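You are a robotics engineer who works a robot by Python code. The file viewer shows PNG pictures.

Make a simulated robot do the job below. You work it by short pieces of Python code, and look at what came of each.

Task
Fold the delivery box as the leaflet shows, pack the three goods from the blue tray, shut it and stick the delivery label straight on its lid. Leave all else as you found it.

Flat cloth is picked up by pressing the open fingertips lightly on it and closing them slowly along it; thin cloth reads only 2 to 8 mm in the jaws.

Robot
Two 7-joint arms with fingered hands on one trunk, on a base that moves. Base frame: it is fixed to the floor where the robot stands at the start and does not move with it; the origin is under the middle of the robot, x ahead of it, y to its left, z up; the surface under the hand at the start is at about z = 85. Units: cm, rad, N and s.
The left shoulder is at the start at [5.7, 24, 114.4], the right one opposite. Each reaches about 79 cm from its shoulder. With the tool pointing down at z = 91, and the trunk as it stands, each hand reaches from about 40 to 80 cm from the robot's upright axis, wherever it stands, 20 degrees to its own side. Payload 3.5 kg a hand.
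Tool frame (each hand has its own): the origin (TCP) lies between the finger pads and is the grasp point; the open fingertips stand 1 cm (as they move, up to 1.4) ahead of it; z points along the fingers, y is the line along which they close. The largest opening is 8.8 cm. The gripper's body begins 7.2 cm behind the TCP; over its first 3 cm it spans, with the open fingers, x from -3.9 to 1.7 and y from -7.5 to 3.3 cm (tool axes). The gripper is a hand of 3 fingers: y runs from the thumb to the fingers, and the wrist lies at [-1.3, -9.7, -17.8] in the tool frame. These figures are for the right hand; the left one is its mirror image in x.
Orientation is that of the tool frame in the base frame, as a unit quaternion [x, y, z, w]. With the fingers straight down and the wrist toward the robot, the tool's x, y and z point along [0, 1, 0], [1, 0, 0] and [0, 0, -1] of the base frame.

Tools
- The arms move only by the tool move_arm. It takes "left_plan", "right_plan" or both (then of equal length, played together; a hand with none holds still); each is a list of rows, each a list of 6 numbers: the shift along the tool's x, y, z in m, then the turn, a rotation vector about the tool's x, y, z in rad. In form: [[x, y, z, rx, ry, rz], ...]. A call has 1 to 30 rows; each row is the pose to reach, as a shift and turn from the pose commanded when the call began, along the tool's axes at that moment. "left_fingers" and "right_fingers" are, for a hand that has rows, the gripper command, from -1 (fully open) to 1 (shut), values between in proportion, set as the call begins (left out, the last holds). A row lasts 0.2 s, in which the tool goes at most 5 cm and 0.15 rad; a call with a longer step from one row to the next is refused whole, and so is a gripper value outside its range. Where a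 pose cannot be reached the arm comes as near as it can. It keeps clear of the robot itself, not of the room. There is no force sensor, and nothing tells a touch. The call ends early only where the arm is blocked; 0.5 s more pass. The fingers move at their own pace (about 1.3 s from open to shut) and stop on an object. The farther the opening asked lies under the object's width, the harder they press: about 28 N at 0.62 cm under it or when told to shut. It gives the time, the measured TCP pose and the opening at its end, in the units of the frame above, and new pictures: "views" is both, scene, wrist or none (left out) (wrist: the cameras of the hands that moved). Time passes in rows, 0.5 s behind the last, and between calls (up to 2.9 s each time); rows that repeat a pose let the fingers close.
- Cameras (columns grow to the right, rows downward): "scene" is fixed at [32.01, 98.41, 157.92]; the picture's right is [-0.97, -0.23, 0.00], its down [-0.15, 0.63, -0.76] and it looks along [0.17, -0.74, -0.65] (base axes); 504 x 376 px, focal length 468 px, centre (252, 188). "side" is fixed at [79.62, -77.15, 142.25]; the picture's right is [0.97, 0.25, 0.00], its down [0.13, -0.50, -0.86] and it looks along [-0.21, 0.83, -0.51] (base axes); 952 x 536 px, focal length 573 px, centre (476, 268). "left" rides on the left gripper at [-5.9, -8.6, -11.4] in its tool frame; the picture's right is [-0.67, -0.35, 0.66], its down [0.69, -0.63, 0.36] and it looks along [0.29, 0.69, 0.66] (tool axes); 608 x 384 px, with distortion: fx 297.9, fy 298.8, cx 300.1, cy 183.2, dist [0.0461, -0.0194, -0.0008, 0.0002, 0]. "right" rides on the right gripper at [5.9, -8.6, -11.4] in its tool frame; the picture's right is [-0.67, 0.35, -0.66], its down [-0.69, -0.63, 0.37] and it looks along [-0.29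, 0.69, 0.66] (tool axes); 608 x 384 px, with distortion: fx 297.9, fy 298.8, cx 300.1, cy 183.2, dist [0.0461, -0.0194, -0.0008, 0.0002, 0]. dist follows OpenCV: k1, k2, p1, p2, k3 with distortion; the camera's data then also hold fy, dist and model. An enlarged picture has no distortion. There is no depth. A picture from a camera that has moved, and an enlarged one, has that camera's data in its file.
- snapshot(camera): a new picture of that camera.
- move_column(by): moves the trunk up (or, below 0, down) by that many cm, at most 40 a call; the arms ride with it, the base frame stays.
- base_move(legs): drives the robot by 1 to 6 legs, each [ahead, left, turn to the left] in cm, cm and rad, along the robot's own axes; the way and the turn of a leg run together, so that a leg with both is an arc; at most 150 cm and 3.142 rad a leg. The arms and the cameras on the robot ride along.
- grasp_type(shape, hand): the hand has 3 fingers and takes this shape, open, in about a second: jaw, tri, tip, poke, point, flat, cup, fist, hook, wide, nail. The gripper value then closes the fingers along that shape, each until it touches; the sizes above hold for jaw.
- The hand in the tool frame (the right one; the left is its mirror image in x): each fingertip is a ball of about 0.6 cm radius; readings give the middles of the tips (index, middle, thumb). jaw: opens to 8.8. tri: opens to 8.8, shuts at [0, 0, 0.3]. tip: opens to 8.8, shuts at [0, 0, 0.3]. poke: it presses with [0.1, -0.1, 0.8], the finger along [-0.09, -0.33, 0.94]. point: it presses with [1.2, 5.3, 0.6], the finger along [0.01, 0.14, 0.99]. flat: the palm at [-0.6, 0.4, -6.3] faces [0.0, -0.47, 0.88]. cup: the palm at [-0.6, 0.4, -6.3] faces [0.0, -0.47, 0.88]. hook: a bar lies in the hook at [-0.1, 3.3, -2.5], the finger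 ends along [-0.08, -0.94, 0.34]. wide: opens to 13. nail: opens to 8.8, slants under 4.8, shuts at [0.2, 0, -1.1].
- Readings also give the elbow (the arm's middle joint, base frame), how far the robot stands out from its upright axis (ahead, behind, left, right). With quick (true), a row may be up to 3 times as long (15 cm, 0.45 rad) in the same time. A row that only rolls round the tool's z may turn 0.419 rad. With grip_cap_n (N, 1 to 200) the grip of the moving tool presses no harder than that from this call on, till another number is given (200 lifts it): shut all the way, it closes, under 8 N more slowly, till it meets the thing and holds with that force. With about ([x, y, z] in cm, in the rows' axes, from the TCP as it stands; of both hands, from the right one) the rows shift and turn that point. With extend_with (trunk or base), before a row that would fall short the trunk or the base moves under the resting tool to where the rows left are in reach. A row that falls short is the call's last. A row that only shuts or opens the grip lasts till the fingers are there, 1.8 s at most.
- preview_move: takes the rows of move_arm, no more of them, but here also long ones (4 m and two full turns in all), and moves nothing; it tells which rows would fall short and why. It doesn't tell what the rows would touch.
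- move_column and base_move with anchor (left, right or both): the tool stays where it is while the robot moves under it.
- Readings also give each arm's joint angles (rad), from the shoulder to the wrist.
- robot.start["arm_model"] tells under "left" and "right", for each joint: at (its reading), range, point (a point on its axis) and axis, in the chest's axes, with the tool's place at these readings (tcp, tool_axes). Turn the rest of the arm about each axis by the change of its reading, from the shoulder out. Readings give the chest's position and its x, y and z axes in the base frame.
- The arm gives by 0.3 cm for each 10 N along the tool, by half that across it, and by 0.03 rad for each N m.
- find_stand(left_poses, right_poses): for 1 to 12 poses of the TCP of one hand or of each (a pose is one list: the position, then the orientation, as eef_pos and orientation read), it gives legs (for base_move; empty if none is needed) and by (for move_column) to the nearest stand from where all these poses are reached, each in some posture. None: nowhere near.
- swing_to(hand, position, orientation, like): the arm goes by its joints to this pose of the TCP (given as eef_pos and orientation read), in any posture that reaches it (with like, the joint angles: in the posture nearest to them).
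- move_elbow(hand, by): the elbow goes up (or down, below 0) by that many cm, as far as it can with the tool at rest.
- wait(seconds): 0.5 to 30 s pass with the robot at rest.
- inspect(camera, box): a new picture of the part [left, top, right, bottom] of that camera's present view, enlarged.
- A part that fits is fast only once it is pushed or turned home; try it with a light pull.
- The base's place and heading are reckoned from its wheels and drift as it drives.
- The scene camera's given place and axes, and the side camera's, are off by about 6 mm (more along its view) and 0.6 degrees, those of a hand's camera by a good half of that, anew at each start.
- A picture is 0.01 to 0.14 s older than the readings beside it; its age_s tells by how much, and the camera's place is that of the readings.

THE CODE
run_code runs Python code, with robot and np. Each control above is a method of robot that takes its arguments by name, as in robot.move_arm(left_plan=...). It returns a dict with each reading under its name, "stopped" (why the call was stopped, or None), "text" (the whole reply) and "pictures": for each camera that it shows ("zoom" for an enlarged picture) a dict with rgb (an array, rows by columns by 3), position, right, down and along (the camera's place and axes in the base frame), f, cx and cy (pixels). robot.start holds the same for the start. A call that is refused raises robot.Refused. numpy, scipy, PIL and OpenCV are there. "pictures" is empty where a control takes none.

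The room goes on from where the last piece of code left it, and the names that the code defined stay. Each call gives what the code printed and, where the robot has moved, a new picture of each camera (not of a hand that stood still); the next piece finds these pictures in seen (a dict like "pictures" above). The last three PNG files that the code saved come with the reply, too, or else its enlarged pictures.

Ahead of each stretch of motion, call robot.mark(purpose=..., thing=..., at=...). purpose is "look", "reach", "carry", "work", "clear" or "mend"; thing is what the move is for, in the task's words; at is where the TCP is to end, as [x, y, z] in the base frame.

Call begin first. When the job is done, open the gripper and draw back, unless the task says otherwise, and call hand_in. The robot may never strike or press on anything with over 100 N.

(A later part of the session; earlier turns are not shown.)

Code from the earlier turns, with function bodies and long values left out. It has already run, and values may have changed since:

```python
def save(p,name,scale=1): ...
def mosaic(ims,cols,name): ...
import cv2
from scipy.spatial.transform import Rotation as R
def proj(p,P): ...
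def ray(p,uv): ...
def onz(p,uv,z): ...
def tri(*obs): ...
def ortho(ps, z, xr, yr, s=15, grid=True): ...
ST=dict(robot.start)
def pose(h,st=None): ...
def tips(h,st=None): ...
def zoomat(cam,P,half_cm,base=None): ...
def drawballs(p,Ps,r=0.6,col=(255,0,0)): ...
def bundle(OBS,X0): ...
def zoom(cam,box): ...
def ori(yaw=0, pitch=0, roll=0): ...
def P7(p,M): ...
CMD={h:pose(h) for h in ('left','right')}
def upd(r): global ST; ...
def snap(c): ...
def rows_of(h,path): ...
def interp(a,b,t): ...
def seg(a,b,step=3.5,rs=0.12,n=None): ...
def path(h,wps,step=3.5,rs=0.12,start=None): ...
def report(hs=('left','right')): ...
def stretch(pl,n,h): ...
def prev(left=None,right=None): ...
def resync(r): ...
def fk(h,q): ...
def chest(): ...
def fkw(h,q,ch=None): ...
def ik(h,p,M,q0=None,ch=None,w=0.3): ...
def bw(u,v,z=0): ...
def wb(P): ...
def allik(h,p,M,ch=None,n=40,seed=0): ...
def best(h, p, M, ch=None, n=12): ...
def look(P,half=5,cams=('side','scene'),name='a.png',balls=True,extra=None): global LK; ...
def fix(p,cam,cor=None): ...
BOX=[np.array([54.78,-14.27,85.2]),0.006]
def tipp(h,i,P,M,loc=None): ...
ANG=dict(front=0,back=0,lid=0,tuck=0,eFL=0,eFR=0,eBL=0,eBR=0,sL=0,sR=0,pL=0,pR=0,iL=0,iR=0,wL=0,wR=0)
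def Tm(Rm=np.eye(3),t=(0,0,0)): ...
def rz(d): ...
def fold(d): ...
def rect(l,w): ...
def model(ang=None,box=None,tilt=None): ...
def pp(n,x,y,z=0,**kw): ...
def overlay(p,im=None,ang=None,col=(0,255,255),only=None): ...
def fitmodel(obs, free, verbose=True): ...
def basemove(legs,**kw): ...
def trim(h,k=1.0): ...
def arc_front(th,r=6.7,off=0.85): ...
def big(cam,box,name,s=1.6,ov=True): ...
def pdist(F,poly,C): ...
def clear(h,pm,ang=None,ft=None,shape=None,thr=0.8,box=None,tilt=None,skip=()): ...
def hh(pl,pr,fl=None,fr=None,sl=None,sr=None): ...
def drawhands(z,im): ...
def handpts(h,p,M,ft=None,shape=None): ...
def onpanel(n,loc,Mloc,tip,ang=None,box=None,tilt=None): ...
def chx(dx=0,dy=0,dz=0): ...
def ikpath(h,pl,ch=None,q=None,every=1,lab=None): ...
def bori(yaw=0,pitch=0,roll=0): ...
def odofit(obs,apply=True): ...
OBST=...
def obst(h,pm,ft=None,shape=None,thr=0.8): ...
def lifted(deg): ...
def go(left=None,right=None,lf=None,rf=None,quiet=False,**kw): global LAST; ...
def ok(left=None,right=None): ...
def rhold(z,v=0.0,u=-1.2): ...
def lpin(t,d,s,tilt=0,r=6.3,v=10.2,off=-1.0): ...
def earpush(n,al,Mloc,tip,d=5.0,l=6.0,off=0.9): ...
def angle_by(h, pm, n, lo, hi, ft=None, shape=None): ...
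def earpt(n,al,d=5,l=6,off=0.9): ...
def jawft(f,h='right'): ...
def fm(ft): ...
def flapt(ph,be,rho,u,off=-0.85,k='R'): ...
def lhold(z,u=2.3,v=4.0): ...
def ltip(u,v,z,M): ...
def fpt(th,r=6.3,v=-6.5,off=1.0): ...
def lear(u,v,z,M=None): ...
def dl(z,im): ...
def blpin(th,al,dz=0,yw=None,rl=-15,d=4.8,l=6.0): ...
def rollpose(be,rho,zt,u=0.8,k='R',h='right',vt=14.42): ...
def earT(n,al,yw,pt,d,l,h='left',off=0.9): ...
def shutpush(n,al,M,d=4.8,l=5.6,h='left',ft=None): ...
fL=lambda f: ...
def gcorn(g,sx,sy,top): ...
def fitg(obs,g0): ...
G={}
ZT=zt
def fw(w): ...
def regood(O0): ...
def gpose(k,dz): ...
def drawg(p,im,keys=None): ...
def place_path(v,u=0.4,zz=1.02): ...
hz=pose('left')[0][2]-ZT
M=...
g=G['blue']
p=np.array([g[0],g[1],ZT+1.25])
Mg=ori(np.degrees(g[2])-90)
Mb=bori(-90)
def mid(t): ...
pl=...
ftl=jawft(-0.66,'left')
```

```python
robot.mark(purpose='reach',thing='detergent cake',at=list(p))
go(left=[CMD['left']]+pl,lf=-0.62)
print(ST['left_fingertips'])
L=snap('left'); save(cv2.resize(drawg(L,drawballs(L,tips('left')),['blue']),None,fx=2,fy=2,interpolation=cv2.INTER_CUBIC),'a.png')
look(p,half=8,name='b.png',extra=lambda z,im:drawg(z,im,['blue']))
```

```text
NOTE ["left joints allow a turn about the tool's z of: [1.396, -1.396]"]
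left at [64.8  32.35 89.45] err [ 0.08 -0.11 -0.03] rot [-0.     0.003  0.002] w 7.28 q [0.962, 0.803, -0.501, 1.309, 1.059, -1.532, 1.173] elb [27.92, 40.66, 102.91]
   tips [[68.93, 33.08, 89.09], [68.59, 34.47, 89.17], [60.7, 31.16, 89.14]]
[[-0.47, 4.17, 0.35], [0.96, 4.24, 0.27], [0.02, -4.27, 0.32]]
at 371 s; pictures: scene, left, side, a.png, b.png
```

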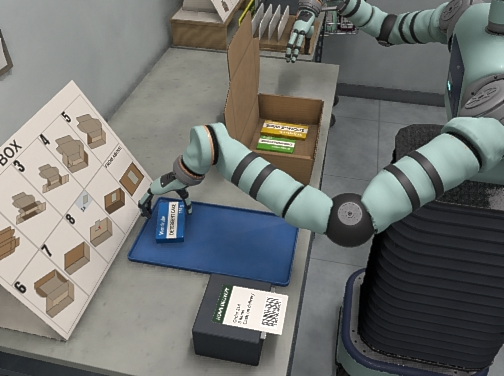

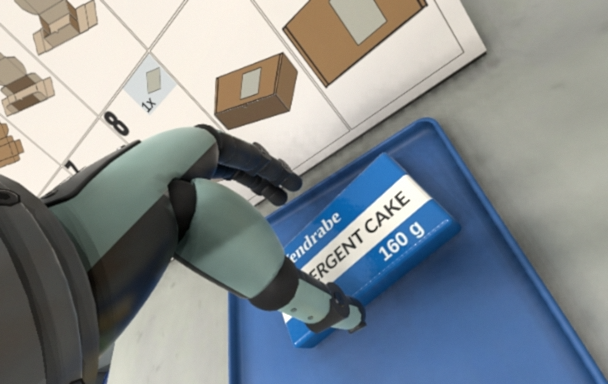

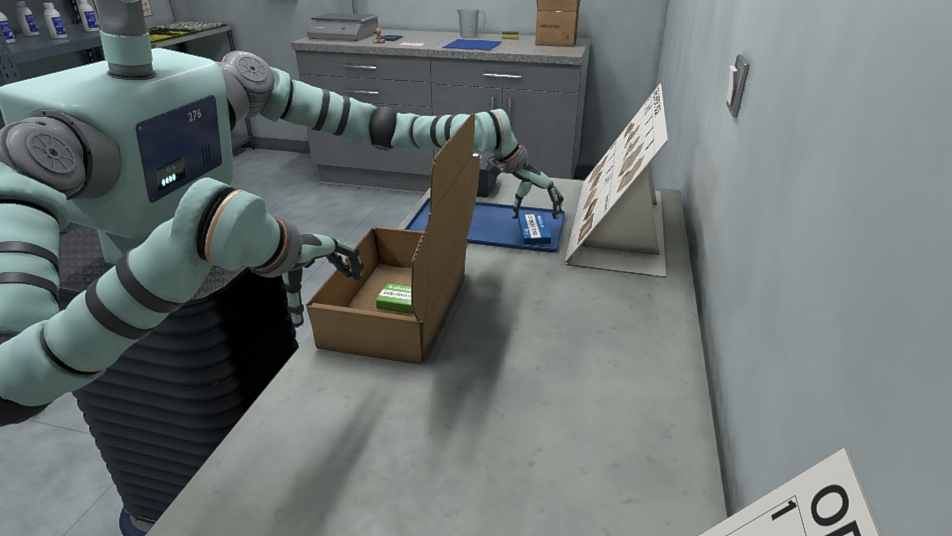

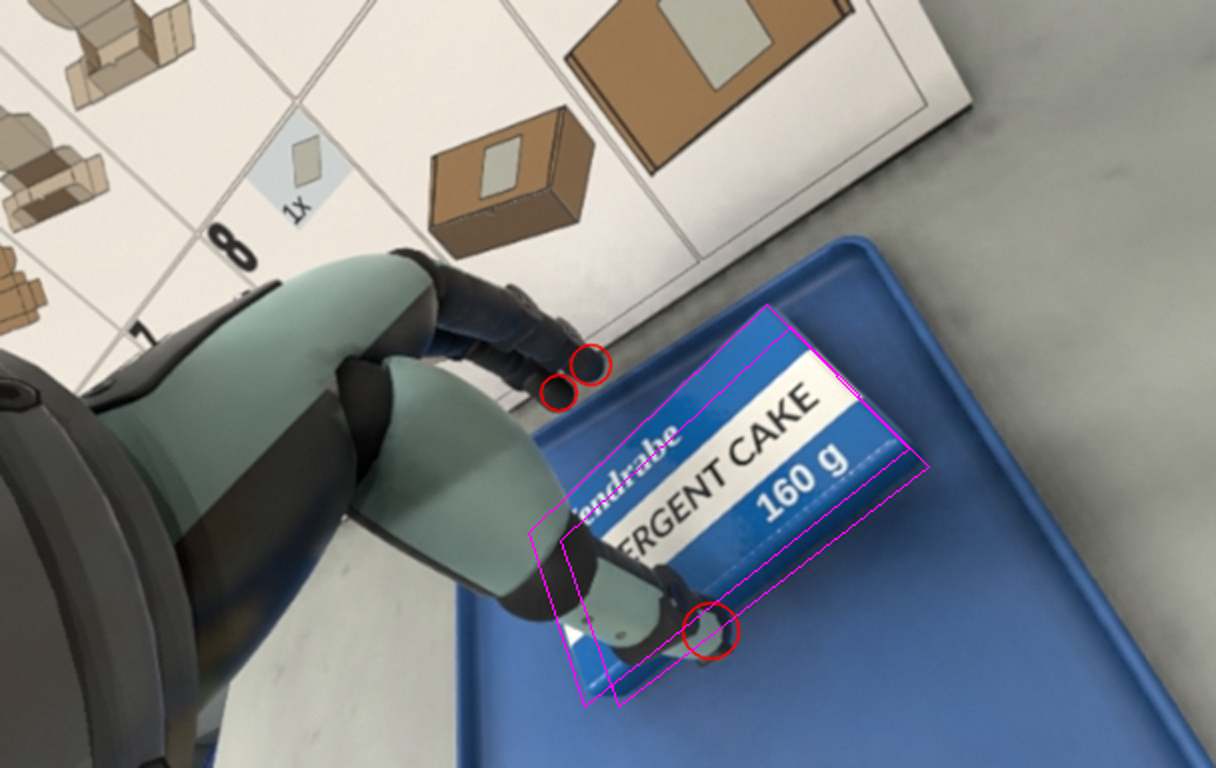

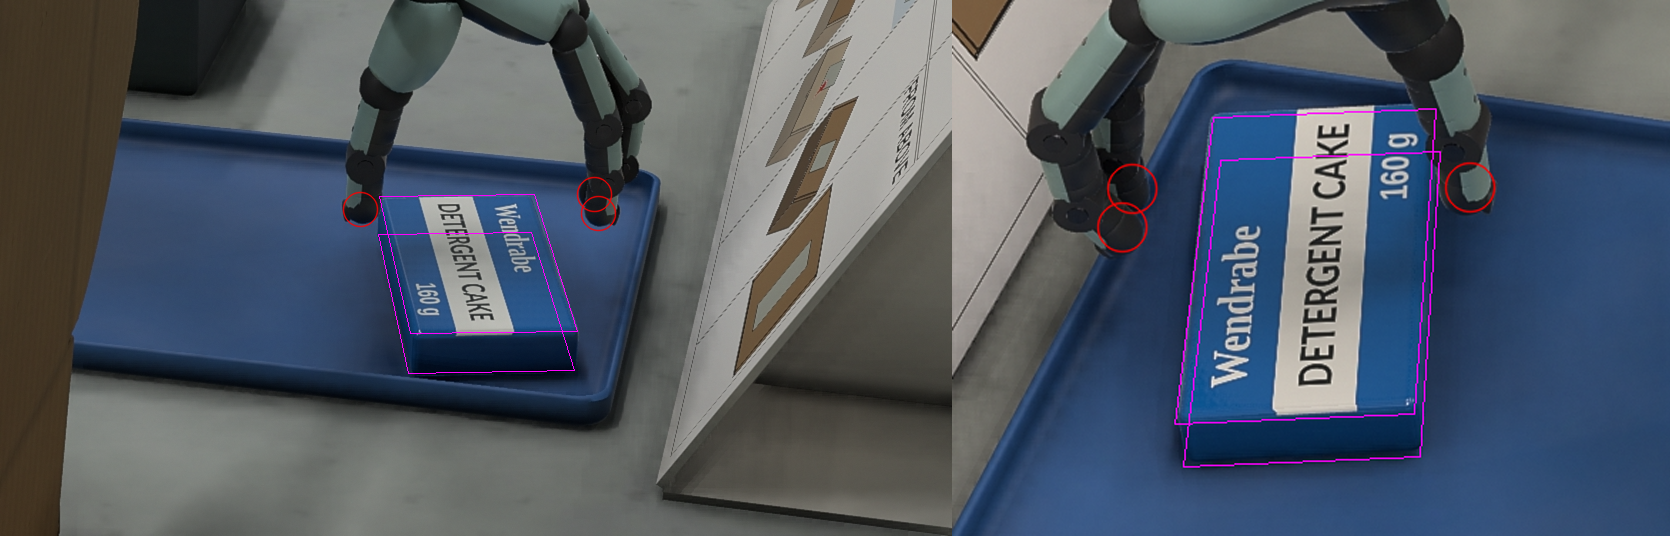

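```python
pb=p+[-0.1,-0.05,0]
go(left=path('left',[(pb,Mg,1.4)]),quiet=True)
go(left=[CMD['left']],lf=1,grip_cap_n=15); print(ST['left_fingertips'])
hz=pose('left')[0][2]-ZT; print(hz)
qa=big('side',[340,250,440,330],'a.png',1.0,ov=False)
qb2=big('scene',[235,90,335,170],'b.png',1.8,ov=False)
```

```text
NOTE ["left joints allow a turn about the tool's z of: [1.222, -1.222]"]
NOTE ["left joints allow a turn about the tool's z of: [1.222, -1.222]"]
left at [64.71 32.19 86.74] err [ 0.09 -0.22  0.06] rot [-0.     0.003 -0.001] w 5.43 q [0.93, 0.778, -0.52, 1.279, 1.002, -1.459, 1.155] elb [27.73, 39.73, 101.61]
   tips [[67.96, 32.62, 86.31], [67.51, 33.97, 86.4], [61.47, 31.25, 86.4]]
[[-0.5, 3.24, 0.42], [0.92, 3.19, 0.33], [0.0, -3.37, 0.35]]
1.309999999999988
at 377 s; pictures: scene, left, side, a.png, b.png
```

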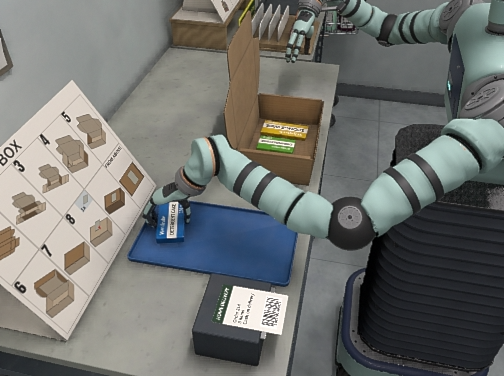

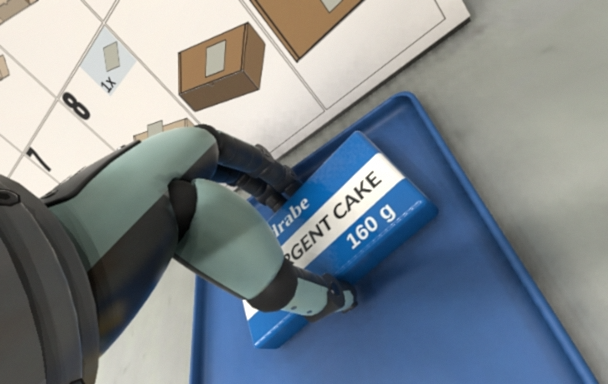

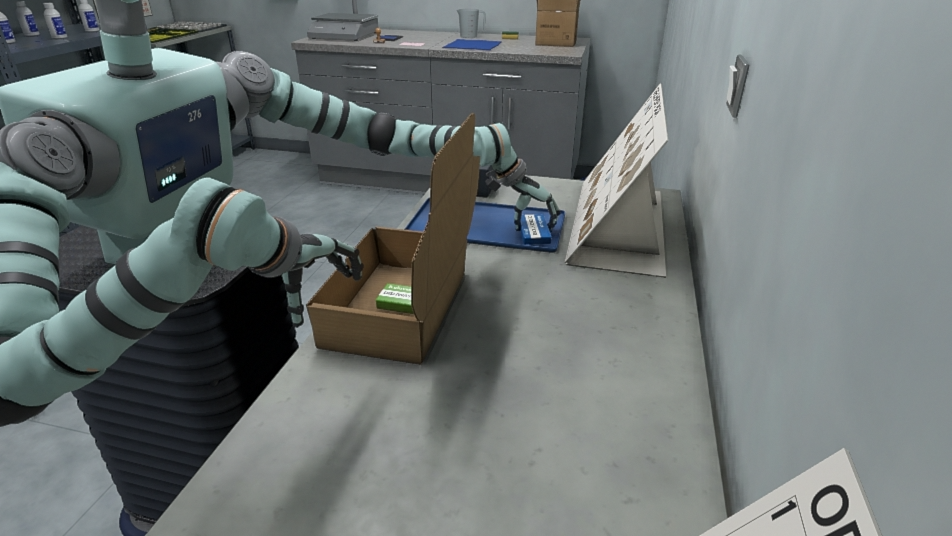

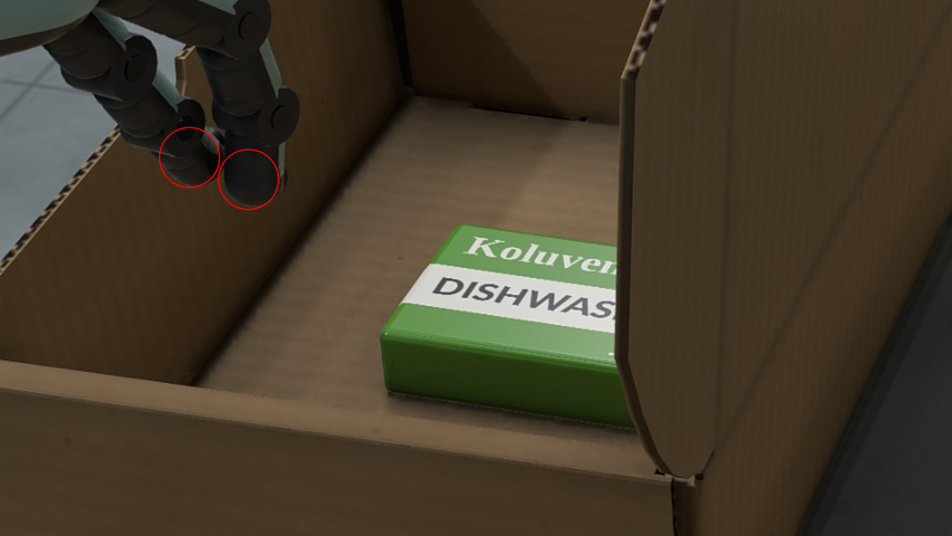

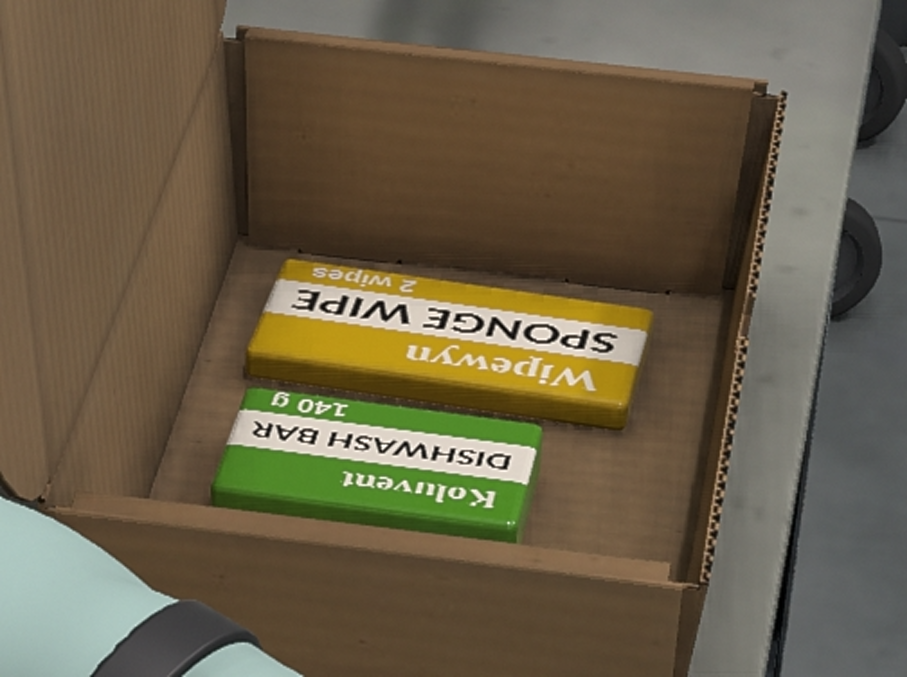

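```python
print('green',[np.round(wb(onz(qa,uv,86.91)),2) for uv in ((461,224),(379,333))],[np.round(wb(onz(qb2,uv,86.91)),2) for uv in ((247,388),(544,422),(521,526),(211,488))])
print('yellow',[np.round(wb(onz(qb2,uv,86.21)),2) for uv in ((286,258),(655,308),(627,410),(246,355))])
print('floor line L',[np.round(wb(onz(qa,uv,85.2)),2) for uv in ((413,95),(618,126))],' R',[np.round(wb(onz(qb2,uv,85.2)),2) for uv in ((248,242),(722,296))])
p,M=CMD['left']; v=7.65; u=0.8
def mid(t): return interp((p,Mg),(p,Mb),t)[1]
pl=path('left',[(p+[0,0,1.2],M,1.2),(p+[-1.5,0,4.5],M,3.5),(np.array([53,31,94.5]),mid(0.5),4.5),(bw(0.6,25,11.2),mid(0.93),4.5),(bw(0.3,20,11.7),Mb,4),(bw(0.3,10,11.7),Mb,4),(bw(0.6,v-0.3,9.5),Mb,3),(bw(u,v,3.4),Mb,3),(bw(u,v,hz+0.02),Mb,1.0)],rs=0.14)
ftl=np.array(ST['left_fingertips'])
F,W=model()
for pm in pl:
    C=np.array([[sx*5.6,sy*2.9,sz] for sx in(-1,0,1) for sy in(-1,1) for sz in(-0.3,1.3)])@pm[1].T+pm[0]
    dm={k:pdist(F[k],((W[k]-F[k][:3,3])@F[k][:3,:3])[:,:2],C).min() for k in('wL','lid','sL','iL','pL','back','front')}
    k=min(dm,key=dm.get)
    print(np.round(wb(pm[0]),1),clear('left',pm,ft=ftl,thr=1.5,skip=('base',)),k,round(dm[k],1))
print(ok(left=pl))
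```

```text
green [array([-3.2 ,  4.14,  1.71]), array([-3.42, -1.28,  1.71])] [array([ 6.17, -2.08,  1.71]), array([-3.29, -2.1 ,  1.71]), array([-3.29,  3.47,  1.71]), array([6.28, 3.42, 1.71])]
yellow [array([  6.44, -10.84,   1.01]), array([ -5.97, -10.29,   1.01]), array([-5.71, -4.28,  1.01]), array([ 6.71, -4.91,  1.01])]
floor line L [array([-8.12, 13.02,  0.  ]), array([-1.7 , 12.68,  0.  ])]  R [array([  8.13, -13.12,   0.  ]), array([ -8.02, -13.01,   0.  ])]
[19.3 33.1  2.7]  wL 15.3
[18.5 33.2  4.3]  wL 14.0
[17.8 33.2  6. ]  wL 12.8
[16.3 33.   6.5]  wL 11.6
[14.9 32.9  6.9]  wL 10.9
[13.4 32.7  7.4]  wL 10.7
[12.  32.5  7.9]  wL 10.1
[10.5 32.4  8.4]  wL 9.1
[ 9.1 32.2  8.8]  wL 8.6
[ 7.6 32.   9.3]  wL 8.9
[ 6.5 30.9  9.6]  wL 8.9
[ 5.3 29.7  9.9]  wL 9.5
[ 4.1 28.5 10.2]  wL 9.0
[ 2.9 27.3 10.6]  wL 8.5
[ 1.8 26.2 10.9]  wL 6.9
[ 0.6 25.  11.2]  wL 5.7
[ 0.4 22.5 11.5]  wL 4.0
[ 0.3 20.  11.7]  wL 3.6
[ 0.3 16.7 11.7]  pL 2.3
[ 0.3 13.3 11.7]  pL 3.3
[ 0.3 10.  11.7]  pL 2.2
[ 0.5  8.7 10.6]  pL 1.8
[0.6 7.4 9.5]  iL 2.4
[0.7 7.4 7.5] th-pL 1.4, th-iL 1.2, tip2-iL 1.2 iL 2.3
[0.7 7.6 5.4] th-pL 1.2, th-iL 1.0, tip2-iL 1.1 iL 2.2
[0.8 7.6 3.4] th-sL 1.5, th-pL 0.8, th-iL 0.6, tip2-iL 1.0 iL 2.1
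[0.8 7.6 2.7] th-sL 1.4, th-pL 0.7, th-iL 0.5, tip2-iL 1.0 iL 2.1
[0.8 7.6 2. ] th-eBL 1.3, th-sL 1.4, th-pL 0.8, th-iL 0.5, tip2-iL 1.0 iL 2.1
[0.8 7.6 1.3] th-eFL 1.4, th-eBL 1.2, th-sL 1.4, th-pL 0.8, th-iL 0.5, tip2-iL 1.0, f0-table 1.4, f1-table 1.5 iL 2.1
every row is in reach
left fingertips at the last pose, as now bent (base frame): [[46.5, 3.2, 86.1], [47.9, 3.3, 86.2], [46.8, 9.8, 86.2]]
True
at 379 s; pictures: scene, side
```

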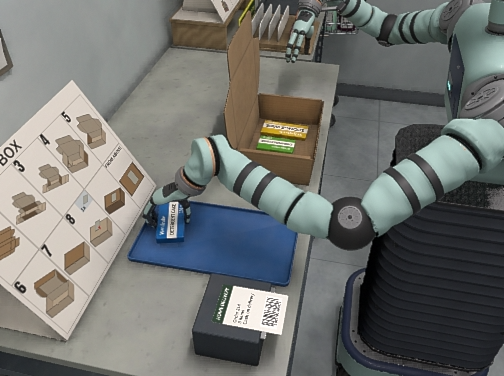

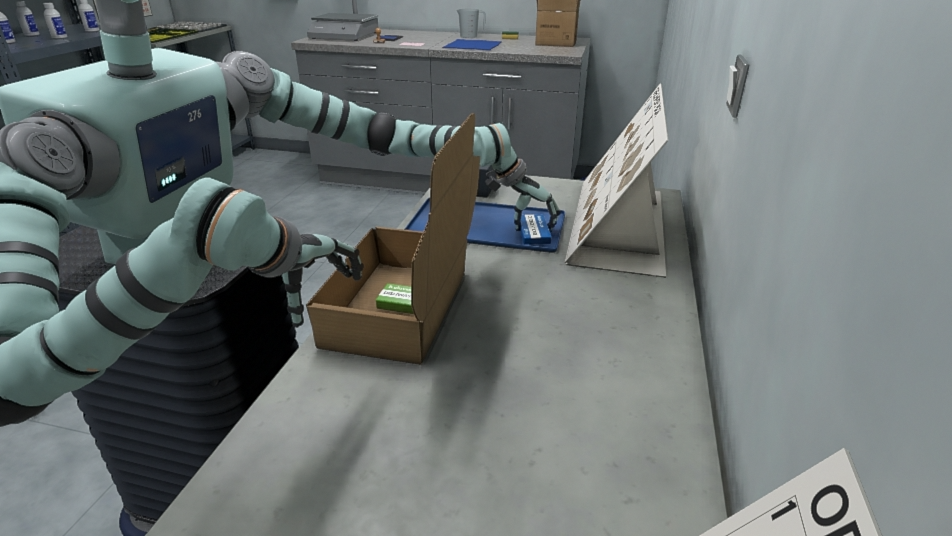

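```python
v=7.95
pl=path('left',[(p+[0,0,1.2],M,1.2),(p+[-1.5,0,4.5],M,3.5),(np.array([53,31,94.5]),mid(0.5),4.5),(bw(0.6,25,11.2),mid(0.93),4.5),(bw(0.3,20,11.7),Mb,4),(bw(0.3,10,11.7),Mb,4),(bw(0.6,v-0.3,9.5),Mb,3),(bw(u,v,3.4),Mb,3),(bw(u,v,hz+0.02),Mb,1.0)],rs=0.14)
robot.mark(purpose='carry',thing='detergent cake',at=list(pl[-1][0]))
go(left=pl)
```

```text
NOTE ["left joints allow a turn about the tool's z of: [3.84, -2.443]"]
left at [46.84  6.54 86.97] err [ 0.02 -0.19  0.44] rot [-0.02  -0.006  0.005] w 5.34 q [0.869, 0.607, -0.599, 1.67, 1.829, -1.616, -0.199] elb [27.56, 35.89, 97.93]
   tips [[46.44, 3.47, 86.74], [47.89, 3.57, 86.86], [46.73, 9.98, 86.69]]
at 385 s; pictures: scene, left, side
```

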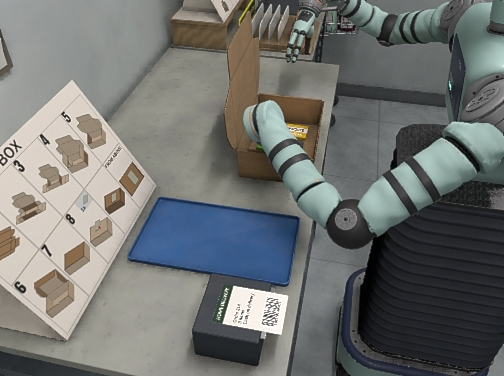

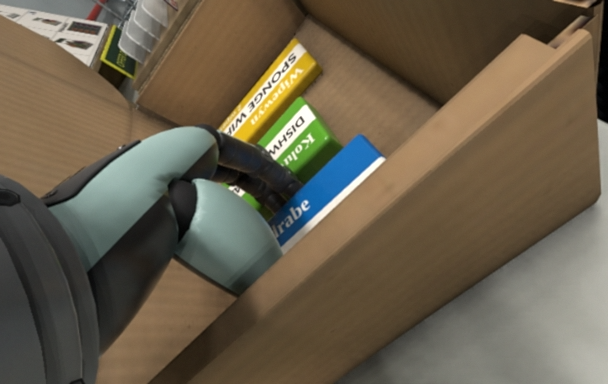

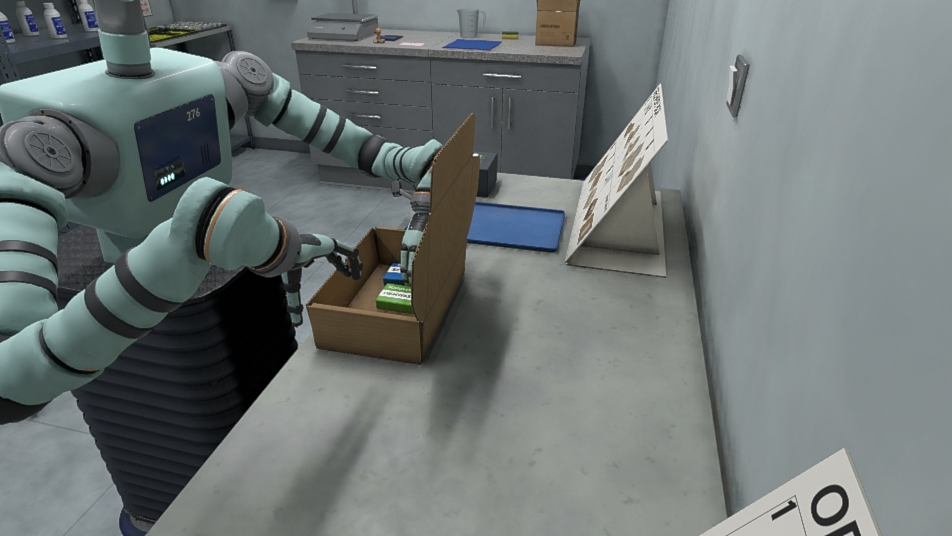

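```python
qa=big('side',[365,235,440,315],'a.png',1.3,ov=False)
qc=big('left',[180,100,420,300],'b.png',1.5,ov=False)
print(ST['left_fingertips'], np.round(wb(tips('left')),2))
```

```text
[[-0.5, 3.05, 0.29], [0.95, 3.0, 0.18], [0.0, -3.45, 0.21]] [[ 0.33  4.7   1.54]
 [ 1.78  4.76  1.66]
 [ 0.8  11.21  1.49]]
at 388 s; pictures: a.png, b.png
```

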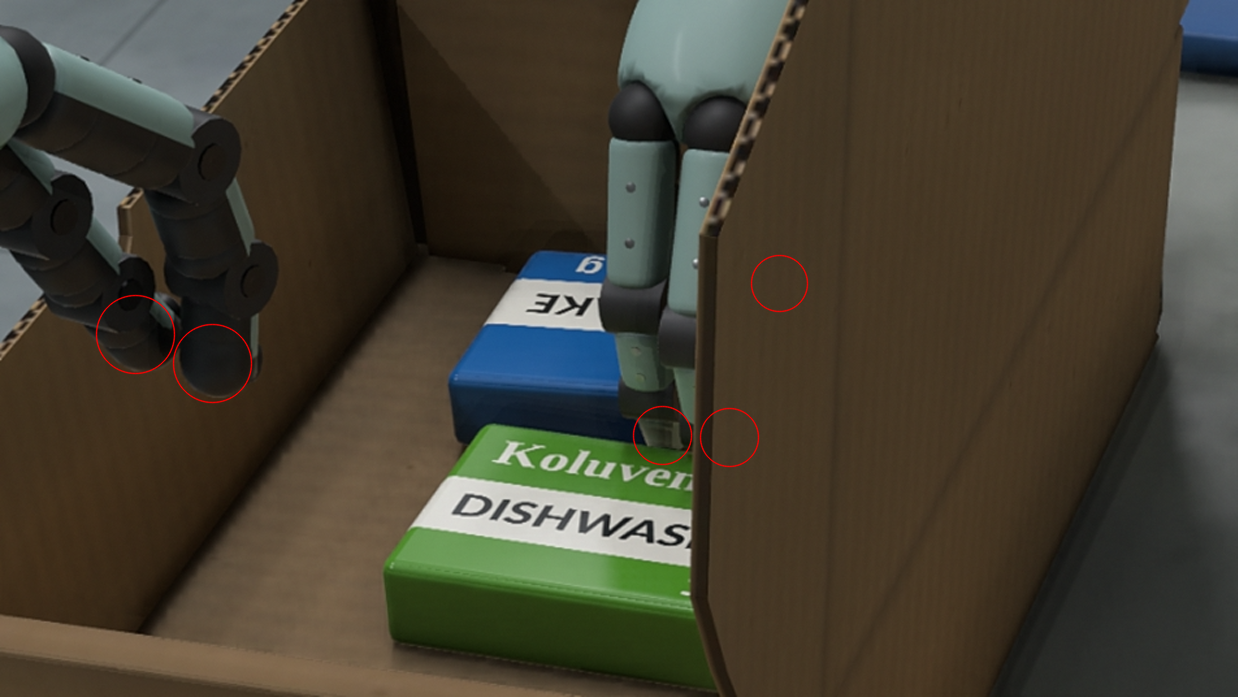

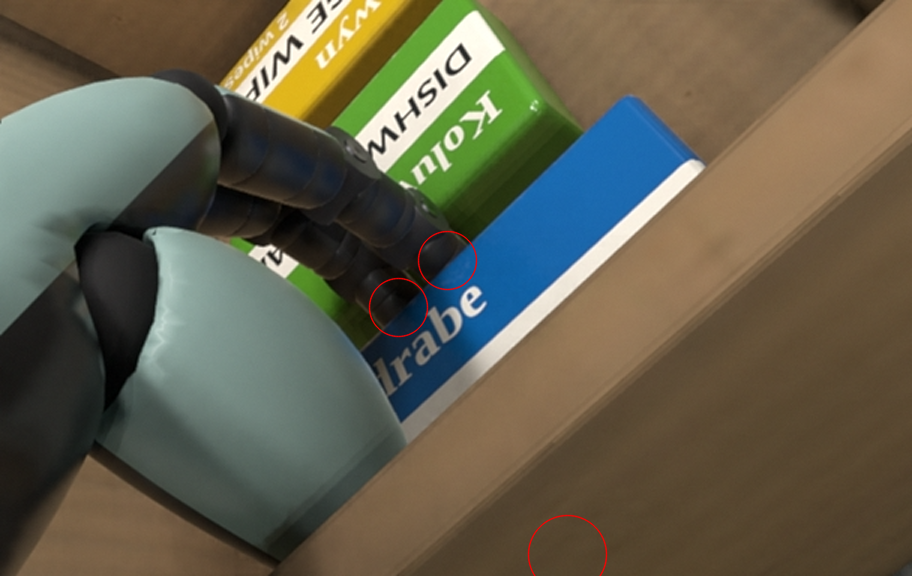

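```python
print(np.round(wb(onz(qa,(449,375),86.74)),2),np.round(wb(onz(qa,(458,441),85.2)),2),np.round(wb(onz(qa,(536,251),86.74)),2))
print('green',[np.round(wb(onz(qa,uv,86.91)),2) for uv in ((486,424),(384,566))])
```

```text
[-4.81  5.94  1.54] [-4.68  5.79  0.  ] [-4.79 11.24  1.54]
green [array([-3.26,  4.04,  1.71]), array([-3.39, -1.36,  1.71])]
at 388 s; pictures: none, as the robot has not moved
```

```python
print(ANG)
def tuckpose(tau,th,v=-5.0,rho=4.4,lid=None,dz=0):
    a={} if lid is None else {'lid':lid}
    P=pp('tuck',rho,v,-0.13,ang={**a,'tuck':tau}); Fh=model({**a,'tuck':th})[0]['tuck'][:3,:3]
    return (P+[0,0,dz],np.stack([Fh[:,1],-Fh[:,2],-Fh[:,0]],1))
def wingpose(h,th,al,be,lid,l=4.8,d=12.0,back=0,off=0):
    n,s=('wR',1) if h=='right' else ('wL',-1)
    b=np.radians(be)
    P=pp(n,l+back*np.sin(b),s*(d+back*np.cos(b)),-0.13+off,ang={n:th,'lid':lid}); Fh=model({n:th+al,'lid':lid})[0][n][:3,:3]
    y=Fh[:,2]; z=-np.cos(b)*s*Fh[:,1]-np.sin(b)*Fh[:,0]
    return (P,np.stack([np.cross(y,z),y,z],1))
def chk(h,pm,ang,ft,dz,q,skip=(),thr=1.0):
    q,e=ik(h,pm[0],pm[1],q,chx(0,0,dz),w=0.1); J=fkw(h,q,chx(0,0,dz))[2]
    print('  ',np.round(wb(pm[0]),1),np.round(q,2),'e%.2f'%e,'elb',np.round(J[3]),'wd %.0f'%np.linalg.norm(J[5]-J[1]),clear(h,pm,ang,ft,thr=thr,skip=skip))
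    return q
for dz in (0,8):
    print('dz',dz); q=None
    for tau,th in ((0,15),(30,40),(60,62),(85,78),(104,90)):
        q=chk('right',tuckpose(tau,th),{'tuck':tau},jawft(0.9),dz,q,skip=('tuck',))
    for th,al,be,lid in ((0,35,40,1),(30,25,40,1),(60,15,40,1),(96,0,40,1),(96,0,36,20),(96,0,33,38),(96,0,30,54.5)):
        q=chk('right',wingpose('right',th,al,be,lid),{'tuck':58,'wR':th,'wL':th,'lid':lid},jawft(0.9),dz,q,skip=('wR',),thr=1.5)
```

```text
{'front': 88.1, 'back': 85.5, 'lid': 0.6, 'tuck': 0, 'eFL': 90, 'eFR': 90, 'eBL': 90, 'eBR': 90, 'sL': 90, 'sR': 90, 'pL': 90, 'pR': 90, 'iL': 90, 'iR': 90, 'wL': 0, 'wR': 0}
dz 0
   [10.8 -5.  29. ] [ 1.44  0.48 -0.52  1.66  1.41 -2.33  1.72] e0.00 elb [ 36. -28. 112.] wd 44 
   [ 8.6 -5.  28.6] [ 1.28  0.6  -0.69  2.05  0.91 -2.1   1.77] e0.00 elb [ 34. -32. 108.] wd 35 
   [ 6.8 -5.  27.1] [ 1.21  0.7  -0.97  2.21  0.33 -1.94  1.93] e0.00 elb [ 32. -36. 106.] wd 32 
   [ 6.1 -5.  25.4] [ 1.17  0.73 -1.2   2.16 -0.12 -1.9   2.12] e0.00 elb [ 31. -37. 105.] wd 33 
   [ 6.1 -5.  23.9] [ 1.15  0.71 -1.33  2.04 -0.41 -1.92  2.28] e0.00 elb [ 31. -36. 104.] wd 36 
   [ 10.1 -17.3  19.8] [ 1.71  0.98 -1.58  0.97 -0.93  1.84  0.03] e0.01 elb [ 32. -39. 121.] wd 55 
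   [  7.7 -16.7  20. ] [ 1.71  1.24 -1.55  1.47 -0.78  1.21  0.63] e0.00 elb [ 27. -44. 123.] wd 47 
   [  5.9 -15.   20.1] [ 1.85  1.36 -1.7   1.82 -0.86  0.68  1.29] e0.00 elb [ 24. -46. 126.] wd 41 
   [  5.2 -12.1  20.1] [ 1.84  1.31 -1.61  2.04 -1.84  0.61  2.56] e0.00 elb [ 25. -45. 126.] wd 36 
   [  1.4 -12.1  18.2] [ 1.42  1.38 -1.27  2.34 -2.66  0.74  2.96] e0.00 elb [ 23. -49. 120.] wd 28 palm-tuck 1.2
   [ -1.3 -12.1  15.2] [ 0.36  0.68 -0.24  2.44 -2.82  1.15  1.84] e0.93 elb [ 14. -42.  92.] wd 26 palm-tuck 0.9
   [ -3.  -12.1  11.9] [ 0.04  0.36 -0.23  2.42 -2.82  0.84  1.41] e0.00 elb [  4. -34.  86.] wd 26 palm-tuck 0.5
dz 8
   [10.8 -5.  29. ] [ 1.18  0.33 -0.43  1.74  1.09 -2.27  1.55] e0.00 elb [ 33. -26. 111.] wd 42 
   [ 8.6 -5.  28.6] [ 1.03  0.5  -0.69  2.07  0.58 -1.94  1.62] e0.00 elb [ 31. -32. 108.] wd 35 
   [ 6.8 -5.  27.1] [ 0.96  0.62 -0.99  2.14 -0.02 -1.75  1.85] e0.00 elb [ 29. -36. 107.] wd 33 
   [ 6.1 -5.  25.4] [ 0.93  0.64 -1.19  2.03 -0.45 -1.73  2.1 ] e0.00 elb [ 28. -36. 106.] wd 36 
   [ 6.1 -5.  23.9] [ 0.92  0.61 -1.28  1.86 -0.72 -1.77  2.31] e0.00 elb [ 27. -35. 105.] wd 40 
   [ 10.1 -17.3  19.8] [ 1.53  0.92 -1.49  0.95 -0.99  1.75 -0.  ] e0.01 elb [ 32. -39. 124.] wd 55 
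   [  7.7 -16.7  20. ] [ 1.48  1.18 -1.44  1.47 -0.85  1.12  0.6 ] e0.00 elb [ 28. -45. 126.] wd 47 
   [  5.9 -15.   20.1] [ 1.61  1.3  -1.62  1.82 -0.92  0.55  1.27] e0.00 elb [ 26. -46. 129.] wd 41 
   [  5.2 -12.1  20.1] [ 2.24  1.04 -2.4   2.02 -0.27 -0.19  1.53] e0.00 elb [ 28. -38. 140.] wd 36 
   [  1.4 -12.1  18.2] [ 2.1   1.09 -2.4   2.27 -0.23 -0.75  1.48] e0.00 elb [ 28. -40. 137.] wd 30 palm-tuck 1.2
   [ -1.3 -12.1  15.2] [ 1.79  1.06 -2.33  2.34 -0.33 -1.25  1.44] e0.00 elb [ 30. -41. 130.] wd 28 palm-tuck 0.9
   [ -3.  -12.1  11.9] [ 1.51  0.97 -2.29  2.24 -0.48 -1.58  1.42] e0.00 elb [ 31. -41. 122.] wd 31 palm-tuck 0.5
at 388 s; pictures: none, as the robot has not moved
```

```python
def follow(h,poses,q,dz=0,dx=0,n=6,lab=None,angs=None,ft=None,skip=(),thr=1.2):
    a=None; ch=chx(dx,0,dz)
    for i,b in enumerate(poses):
        if a is None: p_,M_,_=fkw(h,q,ch); a=(p_,M_)
        for pm in seg(a,b,2.5,0.12): q,e=ik(h,pm[0],pm[1],q,ch,w=0.2)
        J=fkw(h,q,ch)[2]
        print('  ',np.round(wb(b[0]),1),np.round(q,2),'e%.2f'%e,'elb',np.round(J[3]),'wd %.0f'%np.linalg.norm(J[5]-J[1]),clear(h,b,angs[i],ft,thr=thr,skip=skip) if angs else '')
        a=b
    return q
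S=[(0,35,40,1),(30,25,40,1),(60,15,40,1),(96,0,40,1),(96,0,36,20),(96,0,33,38),(96,0,30,54.5)]
for dz in (0,8,14):
    print('dz',dz)
    follow('right',[wingpose('right',*s) for s in S],np.array(ST['right_joint angles']),dz)
```

```text
dz 0
   [ 10.1 -17.3  19.8] [ 1.26  0.63 -0.2   0.95  2.78 -2.59 -1.11] e0.00 elb [ 33. -34. 109.] wd 55 
   [  7.7 -16.7  20. ] [ 1.02  0.61 -0.02  1.45  2.39 -2.27 -0.88] e0.00 elb [ 30. -36. 103.] wd 48 
   [  5.9 -15.   20.1] [ 0.9   0.56  0.01  1.79  2.03 -2.08 -0.58] e0.00 elb [ 28. -36.  99.] wd 41 
   [  5.2 -12.1  20.1] [ 0.9   0.49 -0.1   2.01  1.64 -2.04 -0.18] e0.00 elb [ 28. -34.  98.] wd 36 
   [  1.4 -12.1  18.2] [ 0.63  0.39 -0.06  2.3   1.34 -1.88 -0.42] e0.00 elb [ 22. -33.  91.] wd 29 
   [ -1.3 -12.1  15.2] [ 0.3   0.27 -0.1   2.45  1.   -1.47 -0.89] e0.00 elb [ 12. -31.  86.] wd 25 
   [ -3.  -12.1  11.9] [ 0.02  0.26 -0.18  2.42  0.84 -0.91 -1.4 ] e0.00 elb [  3. -32.  85.] wd 26 
dz 8
   [ 10.1 -17.3  19.8] [ 1.13  0.54 -0.13  0.93  2.58 -2.53 -1.29] e0.00 elb [ 32. -34. 112.] wd 55 
   [  7.7 -16.7  20. ] [ 0.88  0.51  0.02  1.44  2.23 -2.22 -1.06] e0.00 elb [ 28. -35. 106.] wd 48 
   [  5.9 -15.   20.1] [ 0.73  0.43  0.05  1.79  1.86 -2.04 -0.78] e0.00 elb [ 25. -34. 102.] wd 41 
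   [  5.2 -12.1  20.1] [ 0.69  0.31 -0.05  2.    1.42 -1.98 -0.43] e0.00 elb [ 23. -31. 100.] wd 36 
   [  1.4 -12.1  18.2] [ 0.4   0.21 -0.06  2.25  1.14 -1.69 -0.78] e0.00 elb [ 15. -29.  95.] wd 31 
   [ -1.3 -12.1  15.2] [ 0.09  0.15 -0.12  2.32  0.94 -1.2  -1.28] e0.00 elb [  5. -28.  93.] wd 29 
   [ -3.  -12.1  11.9] [-0.1   0.24 -0.23  2.22  0.97 -0.62 -1.82] e0.00 elb [ -1. -31.  94.] wd 31 
dz 14
   [ 10.1 -17.3  19.8] [ 1.07  0.47 -0.08  0.85  2.4  -2.48 -1.47] e0.00 elb [ 31. -32. 116.] wd 56 
   [  7.7 -16.7  20. ] [ 0.79  0.44  0.03  1.39  2.11 -2.17 -1.22] e0.00 elb [ 26. -34. 109.] wd 49 
   [  5.9 -15.   20.1] [ 0.63  0.34  0.06  1.74  1.74 -1.97 -0.97] e0.00 elb [ 22. -32. 105.] wd 42 
   [  5.2 -12.1  20.1] [ 0.56  0.19 -0.02  1.96  1.26 -1.87 -0.67] e0.00 elb [ 20. -28. 103.] wd 38 
   [  1.4 -12.1  18.2] [ 0.26  0.11 -0.06  2.16  1.04 -1.51 -1.05] e0.00 elb [ 11. -27.  99.] wd 33 
   [ -1.3 -12.1  15.2] [-0.02  0.1  -0.12  2.18  0.97 -1.01 -1.57] e0.00 elb [  2. -27.  99.] wd 32 
   [ -3.  -12.1  11.9] [-0.13  0.26 -0.27  2.03  1.22 -0.44 -2.22] e0.01 elb [ -2. -31. 100.] wd 36
at 388 s; pictures: none, as the robot has not moved
```

```python
def natori(h,yaw,roll,pitch=0):
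    s=1 if h=='right' else -1
    Rb=R.from_euler('z',BOX[1]).as_matrix()
    return Rb@R.from_euler('y',-pitch,degrees=True).as_matrix()@ori(s*yaw,0,s*roll)
def wpt(h,th,lid,l,d,z):
    n,s=('wR',1) if h=='right' else ('wL',-1)
    return pp(n,l,s*d,z,ang={n:th,'lid':lid})
def wpinch(h,th,yaw,roll=75,l=4.3,d=11.0,lid=None):
    M=natori(h,yaw,roll); P=wpt(h,th,ANG['lid'] if lid is None else lid,l,d,-0.13)
    return (P-M@np.array([0,0,0.3]),M)
def wpush(h,th,lid,yaw,roll,pitch,f,l=3.4,d=12.0):
    M=natori(h,yaw,roll,pitch); ft=jawft(f,h); n=('wR' if h=='right' else 'wL')
    P=wpt(h,th,lid,l,d,-0.27-0.6); N=model({n:th,'lid':lid})[0][n][:3,2]
    T=ft[:2]@M.T; c=T.mean(0); P=P-N*((T-c)@N).max()
    return (P-c,M)
S1=[(0,-20),(25,-45),(50,-54),(70,-58)]
S2=[(72,1,-55,75,0,-1,4.2,11),(85,1,-25,75,0,-1,3.7,11.7),(98,1,-5,75,0,-1,3.4,12),(98,20,0,75,10,-1,3.4,12),(98,38,3,75,18,-1,3.4,12),(98,54.5,5,75,25,-1,3.4,12)]
for dz in (0,):
  for h in('right','left'):
    print(h,'dz',dz); q=np.array(ST[h+'_joint angles']); n='wR' if h=='right' else 'wL'
    if h=='right':
        T=[(0,22),(30,48),(60,66),(85,80),(104,90)]
        q=follow(h,[tuckpose(*t) for t in T],q,dz,angs=[{'tuck':t[0]} for t in T],ft=jawft(0.9,h),skip=(),thr=1.5)
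    q=follow(h,[wpinch(h,*s) for s in S1],q,dz,angs=[{'tuck':58,'wR':s[0],'wL':s[0]} for s in S1],ft=jawft(0.93,h),thr=1.0)
    q=follow(h,[wpush(h,*s) for s in S2],q,dz,angs=[{'tuck':58,'wR':s[0],'wL':s[0],'lid':s[1]} for s in S2],ft=jawft(-1,h),thr=1.5)
for s in S1: print(hh(wpinch('left',*s),wpinch('right',*s),jawft(1,'left'),jawft(1)))
for s in S2: print(hh(wpush('left',*s),wpush('right',*s),jawft(-1,'left'),jawft(-1)))
```

```text
right dz 0
   [10.8 -5.  29. ] [ 1.42  0.55 -0.61  1.77  1.29 -2.2   1.72] e0.00 elb [ 35. -30. 112.] wd 42 f0-tuck 0.3, tip0-tuck 0.1, f1-tuck 0.3, tip1-tuck 0.2, th-tuck 0.5, tip2-tuck 0.0
   [ 8.6 -5.  28.6] [ 1.27  0.65 -0.78  2.11  0.71 -2.    1.8 ] e0.00 elb [ 33. -34. 108.] wd 34 f0-tuck 0.4, tip0-tuck 0.1, f1-tuck 0.4, tip1-tuck 0.2, th-tuck 0.5, tip2-tuck 0.0
   [ 6.8 -5.  27.1] [ 1.19  0.71 -1.01  2.2   0.21 -1.9   1.94] e0.00 elb [ 32. -36. 106.] wd 32 f0-tuck 0.6, tip0-tuck 0.1, f1-tuck 0.6, tip1-tuck 0.1, th-tuck 0.4, tip2-tuck 0.1
   [ 6.1 -5.  25.4] [ 1.15  0.72 -1.2   2.15 -0.19 -1.88  2.11] e0.00 elb [ 31. -37. 105.] wd 33 f0-tuck 0.7, tip0-tuck 0.1, f1-tuck 0.7, tip1-tuck 0.1, th-tuck 0.3, tip2-tuck 0.2
   [ 6.1 -5.  23.9] [ 1.13  0.7  -1.31  2.04 -0.44 -1.89  2.25] e0.00 elb [ 31. -36. 104.] wd 36 f0-tuck 0.7, tip0-tuck 0.0, f1-tuck 0.7, tip1-tuck 0.0, th-tuck 0.1, tip2-tuck 0.2
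   [ 10.  -17.1  18.9] [ 0.97  1.33 -0.98  1.94  0.18 -0.27  2.83] e0.00 elb [ 21. -50. 112.] wd 38 f0-wR 0.2, tip0-wR -0.0, f1-wR 0.2, tip1-wR -0.0, th-wR 0.5, tip2-wR 0.1
   [  8.1 -16.7  19. ] [ 0.72  1.07 -0.66  2.22  0.35 -1.2   2.96] e0.00 elb [ 20. -48. 104.] wd 31 f0-wR 0.2, tip0-wR -0.0, f1-wR 0.2, tip1-wR -0.0, th-wR 0.5, tip2-wR 0.1
   [  6.6 -15.5  19.1] [ 0.65  0.84 -0.58  2.29  0.34 -1.57  2.96] e0.00 elb [ 21. -44.  98.] wd 30 f0-wR 0.5, tip0-wR 0.0, f1-wR 0.5, tip1-wR 0.1, th-wR 0.4, tip2-wR 0.1
   [  5.8 -14.2  19.2] [ 0.64  0.7  -0.58  2.3   0.31 -1.74  2.96] e0.00 elb [ 21. -40.  95.] wd 29 f0-wR 0.6, tip0-wR -0.0, f1-wR 0.8, tip1-wR 0.1, th-wR 0.1, tip2-wR 0.1
   [  3.2 -10.7  19.3] [ 0.65  0.62 -0.63  2.37  0.29 -1.82  2.96] e0.00 elb [ 22. -38.  94.] wd 28 f0-wR 0.2, tip0-wR 0.0, f1-wR 0.3, tip1-wR 0.1
   [  1.8 -11.9  20. ] [ 0.61  1.15 -0.56  2.34  0.46 -0.85  2.66] e0.00 elb [ 18. -49. 104.] wd 28 f0-wR 0.8, tip0-wR 0.0, f1-wR 1.0, tip1-wR 0.3
   [  1.6 -12.8  20.3] [ 0.9   1.43 -0.92  2.14  0.56 -0.1   2.35] e0.00 elb [ 18. -52. 114.] wd 33 f0-wR 0.9, tip0-wR 0.0, f1-wR 1.1, tip1-wR 0.3
   [ -2.2 -13.2  17.9] [ 0.56  1.37 -0.67  2.17  0.37  0.05  2.16] e0.00 elb [ 15. -52. 109.] wd 32 f0-wR 0.9, tip0-wR 0.0, f1-wR 1.1, tip1-wR 0.3
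   [ -5.  -13.5  14.6] [ 0.35  1.28 -0.57  2.16  0.22  0.19  1.96] e0.00 elb [ 12. -52. 105.] wd 33 f0-wR 0.8, tip0-wR 0.0, f1-wR 1.2, tip1-wR 0.3
   [ -6.7 -13.7  11. ] [ 0.24  1.19 -0.56  2.09  0.08  0.35  1.78] e0.00 elb [ 10. -51. 102.] wd 34 f0-wR 0.8, tip0-wR 0.0, f1-wR 1.2, tip1-wR 0.3
left dz 0
   [10.  17.1 18.9] [ 0.49  0.5   0.    2.    1.08 -1.06  1.58] e0.00 elb [18. 37. 91.] wd 37 f0-wL 0.2, tip0-wL -0.0, f1-wL 0.2, tip1-wL -0.0, th-wL 0.5, tip2-wL 0.1
   [ 8.1 16.7 19. ] [ 0.42  0.12 -0.04  2.24  0.37 -1.35  1.94] e0.00 elb [16. 26. 87.] wd 31 f0-wL 0.2, tip0-wL -0.0, f1-wL 0.2, tip1-wL -0.0, th-wL 0.5, tip2-wL 0.1
   [ 6.6 15.5 19.1] [ 0.39 -0.02 -0.15  2.29  0.07 -1.42  2.03] e0.00 elb [14. 22. 86.] wd 30 f0-wL 0.5, tip0-wL 0.0, f1-wL 0.5, tip1-wL 0.1, th-wL 0.4, tip2-wL 0.1
   [ 5.8 14.2 19.2] [ 0.38 -0.09 -0.22  2.29 -0.1  -1.44  2.09] e0.00 elb [14. 20. 86.] wd 30 f0-wL 0.6, tip0-wL -0.0, f1-wL 0.8, tip1-wL 0.1, th-wL 0.1, tip2-wL 0.1
   [ 3.2 10.7 19.3] [ 0.33 -0.13 -0.34  2.33 -0.15 -1.47  2.1 ] e0.00 elb [12. 18. 86.] wd 29 f0-wL 0.2, tip0-wL 0.0, f1-wL 0.3, tip1-wL 0.1
   [ 1.8 11.9 20. ] [ 0.36  0.25 -0.07  2.38  0.78 -1.37  1.85] e0.00 elb [14. 30. 87.] wd 27 f0-wL 0.8, tip0-wL 0.0, f1-wL 1.0, tip1-wL 0.3
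   [ 1.6 12.8 20.3] [ 0.42  0.48  0.03  2.2   1.36 -1.23  1.52] e0.00 elb [16. 37. 90.] wd 32 f0-wL 0.9, tip0-wL 0.0, f1-wL 1.1, tip1-wL 0.3
   [-2.2 13.2 17.9] [ 0.24  0.43  0.06  2.24  1.49 -1.09  1.11] e0.00 elb [11. 36. 88.] wd 31 f0-wL 0.9, tip0-wL 0.0, f1-wL 1.1, tip1-wL 0.3
   [-5.  13.5 14.6] [ 0.1   0.35  0.07  2.23  1.65 -1.04  0.7 ] e0.00 elb [ 6. 34. 86.] wd 31 f0-wL 0.8, tip0-wL 0.0, f1-wL 1.2, tip1-wL 0.3
   [-6.7 13.7 11. ] [ 0.01  0.27  0.08  2.16  1.83 -1.06  0.33] e0.00 elb [ 3. 32. 86.] wd 33 f0-wL 0.8, tip0-wL 0.0, f1-wL 1.2, tip1-wL 0.3
tip2/tip2 31.9
cam/cam 30.5
cam/cam 23.9
cam/cam 19.4
tip2/tip2 12.0
tip2/tip2 18.2
tip2/tip2 23.3
tip0/tip0 24.6
tip0/tip0 24.6
tip0/tip0 24.6
at 388 s; pictures: none, as the robot has not moved
```

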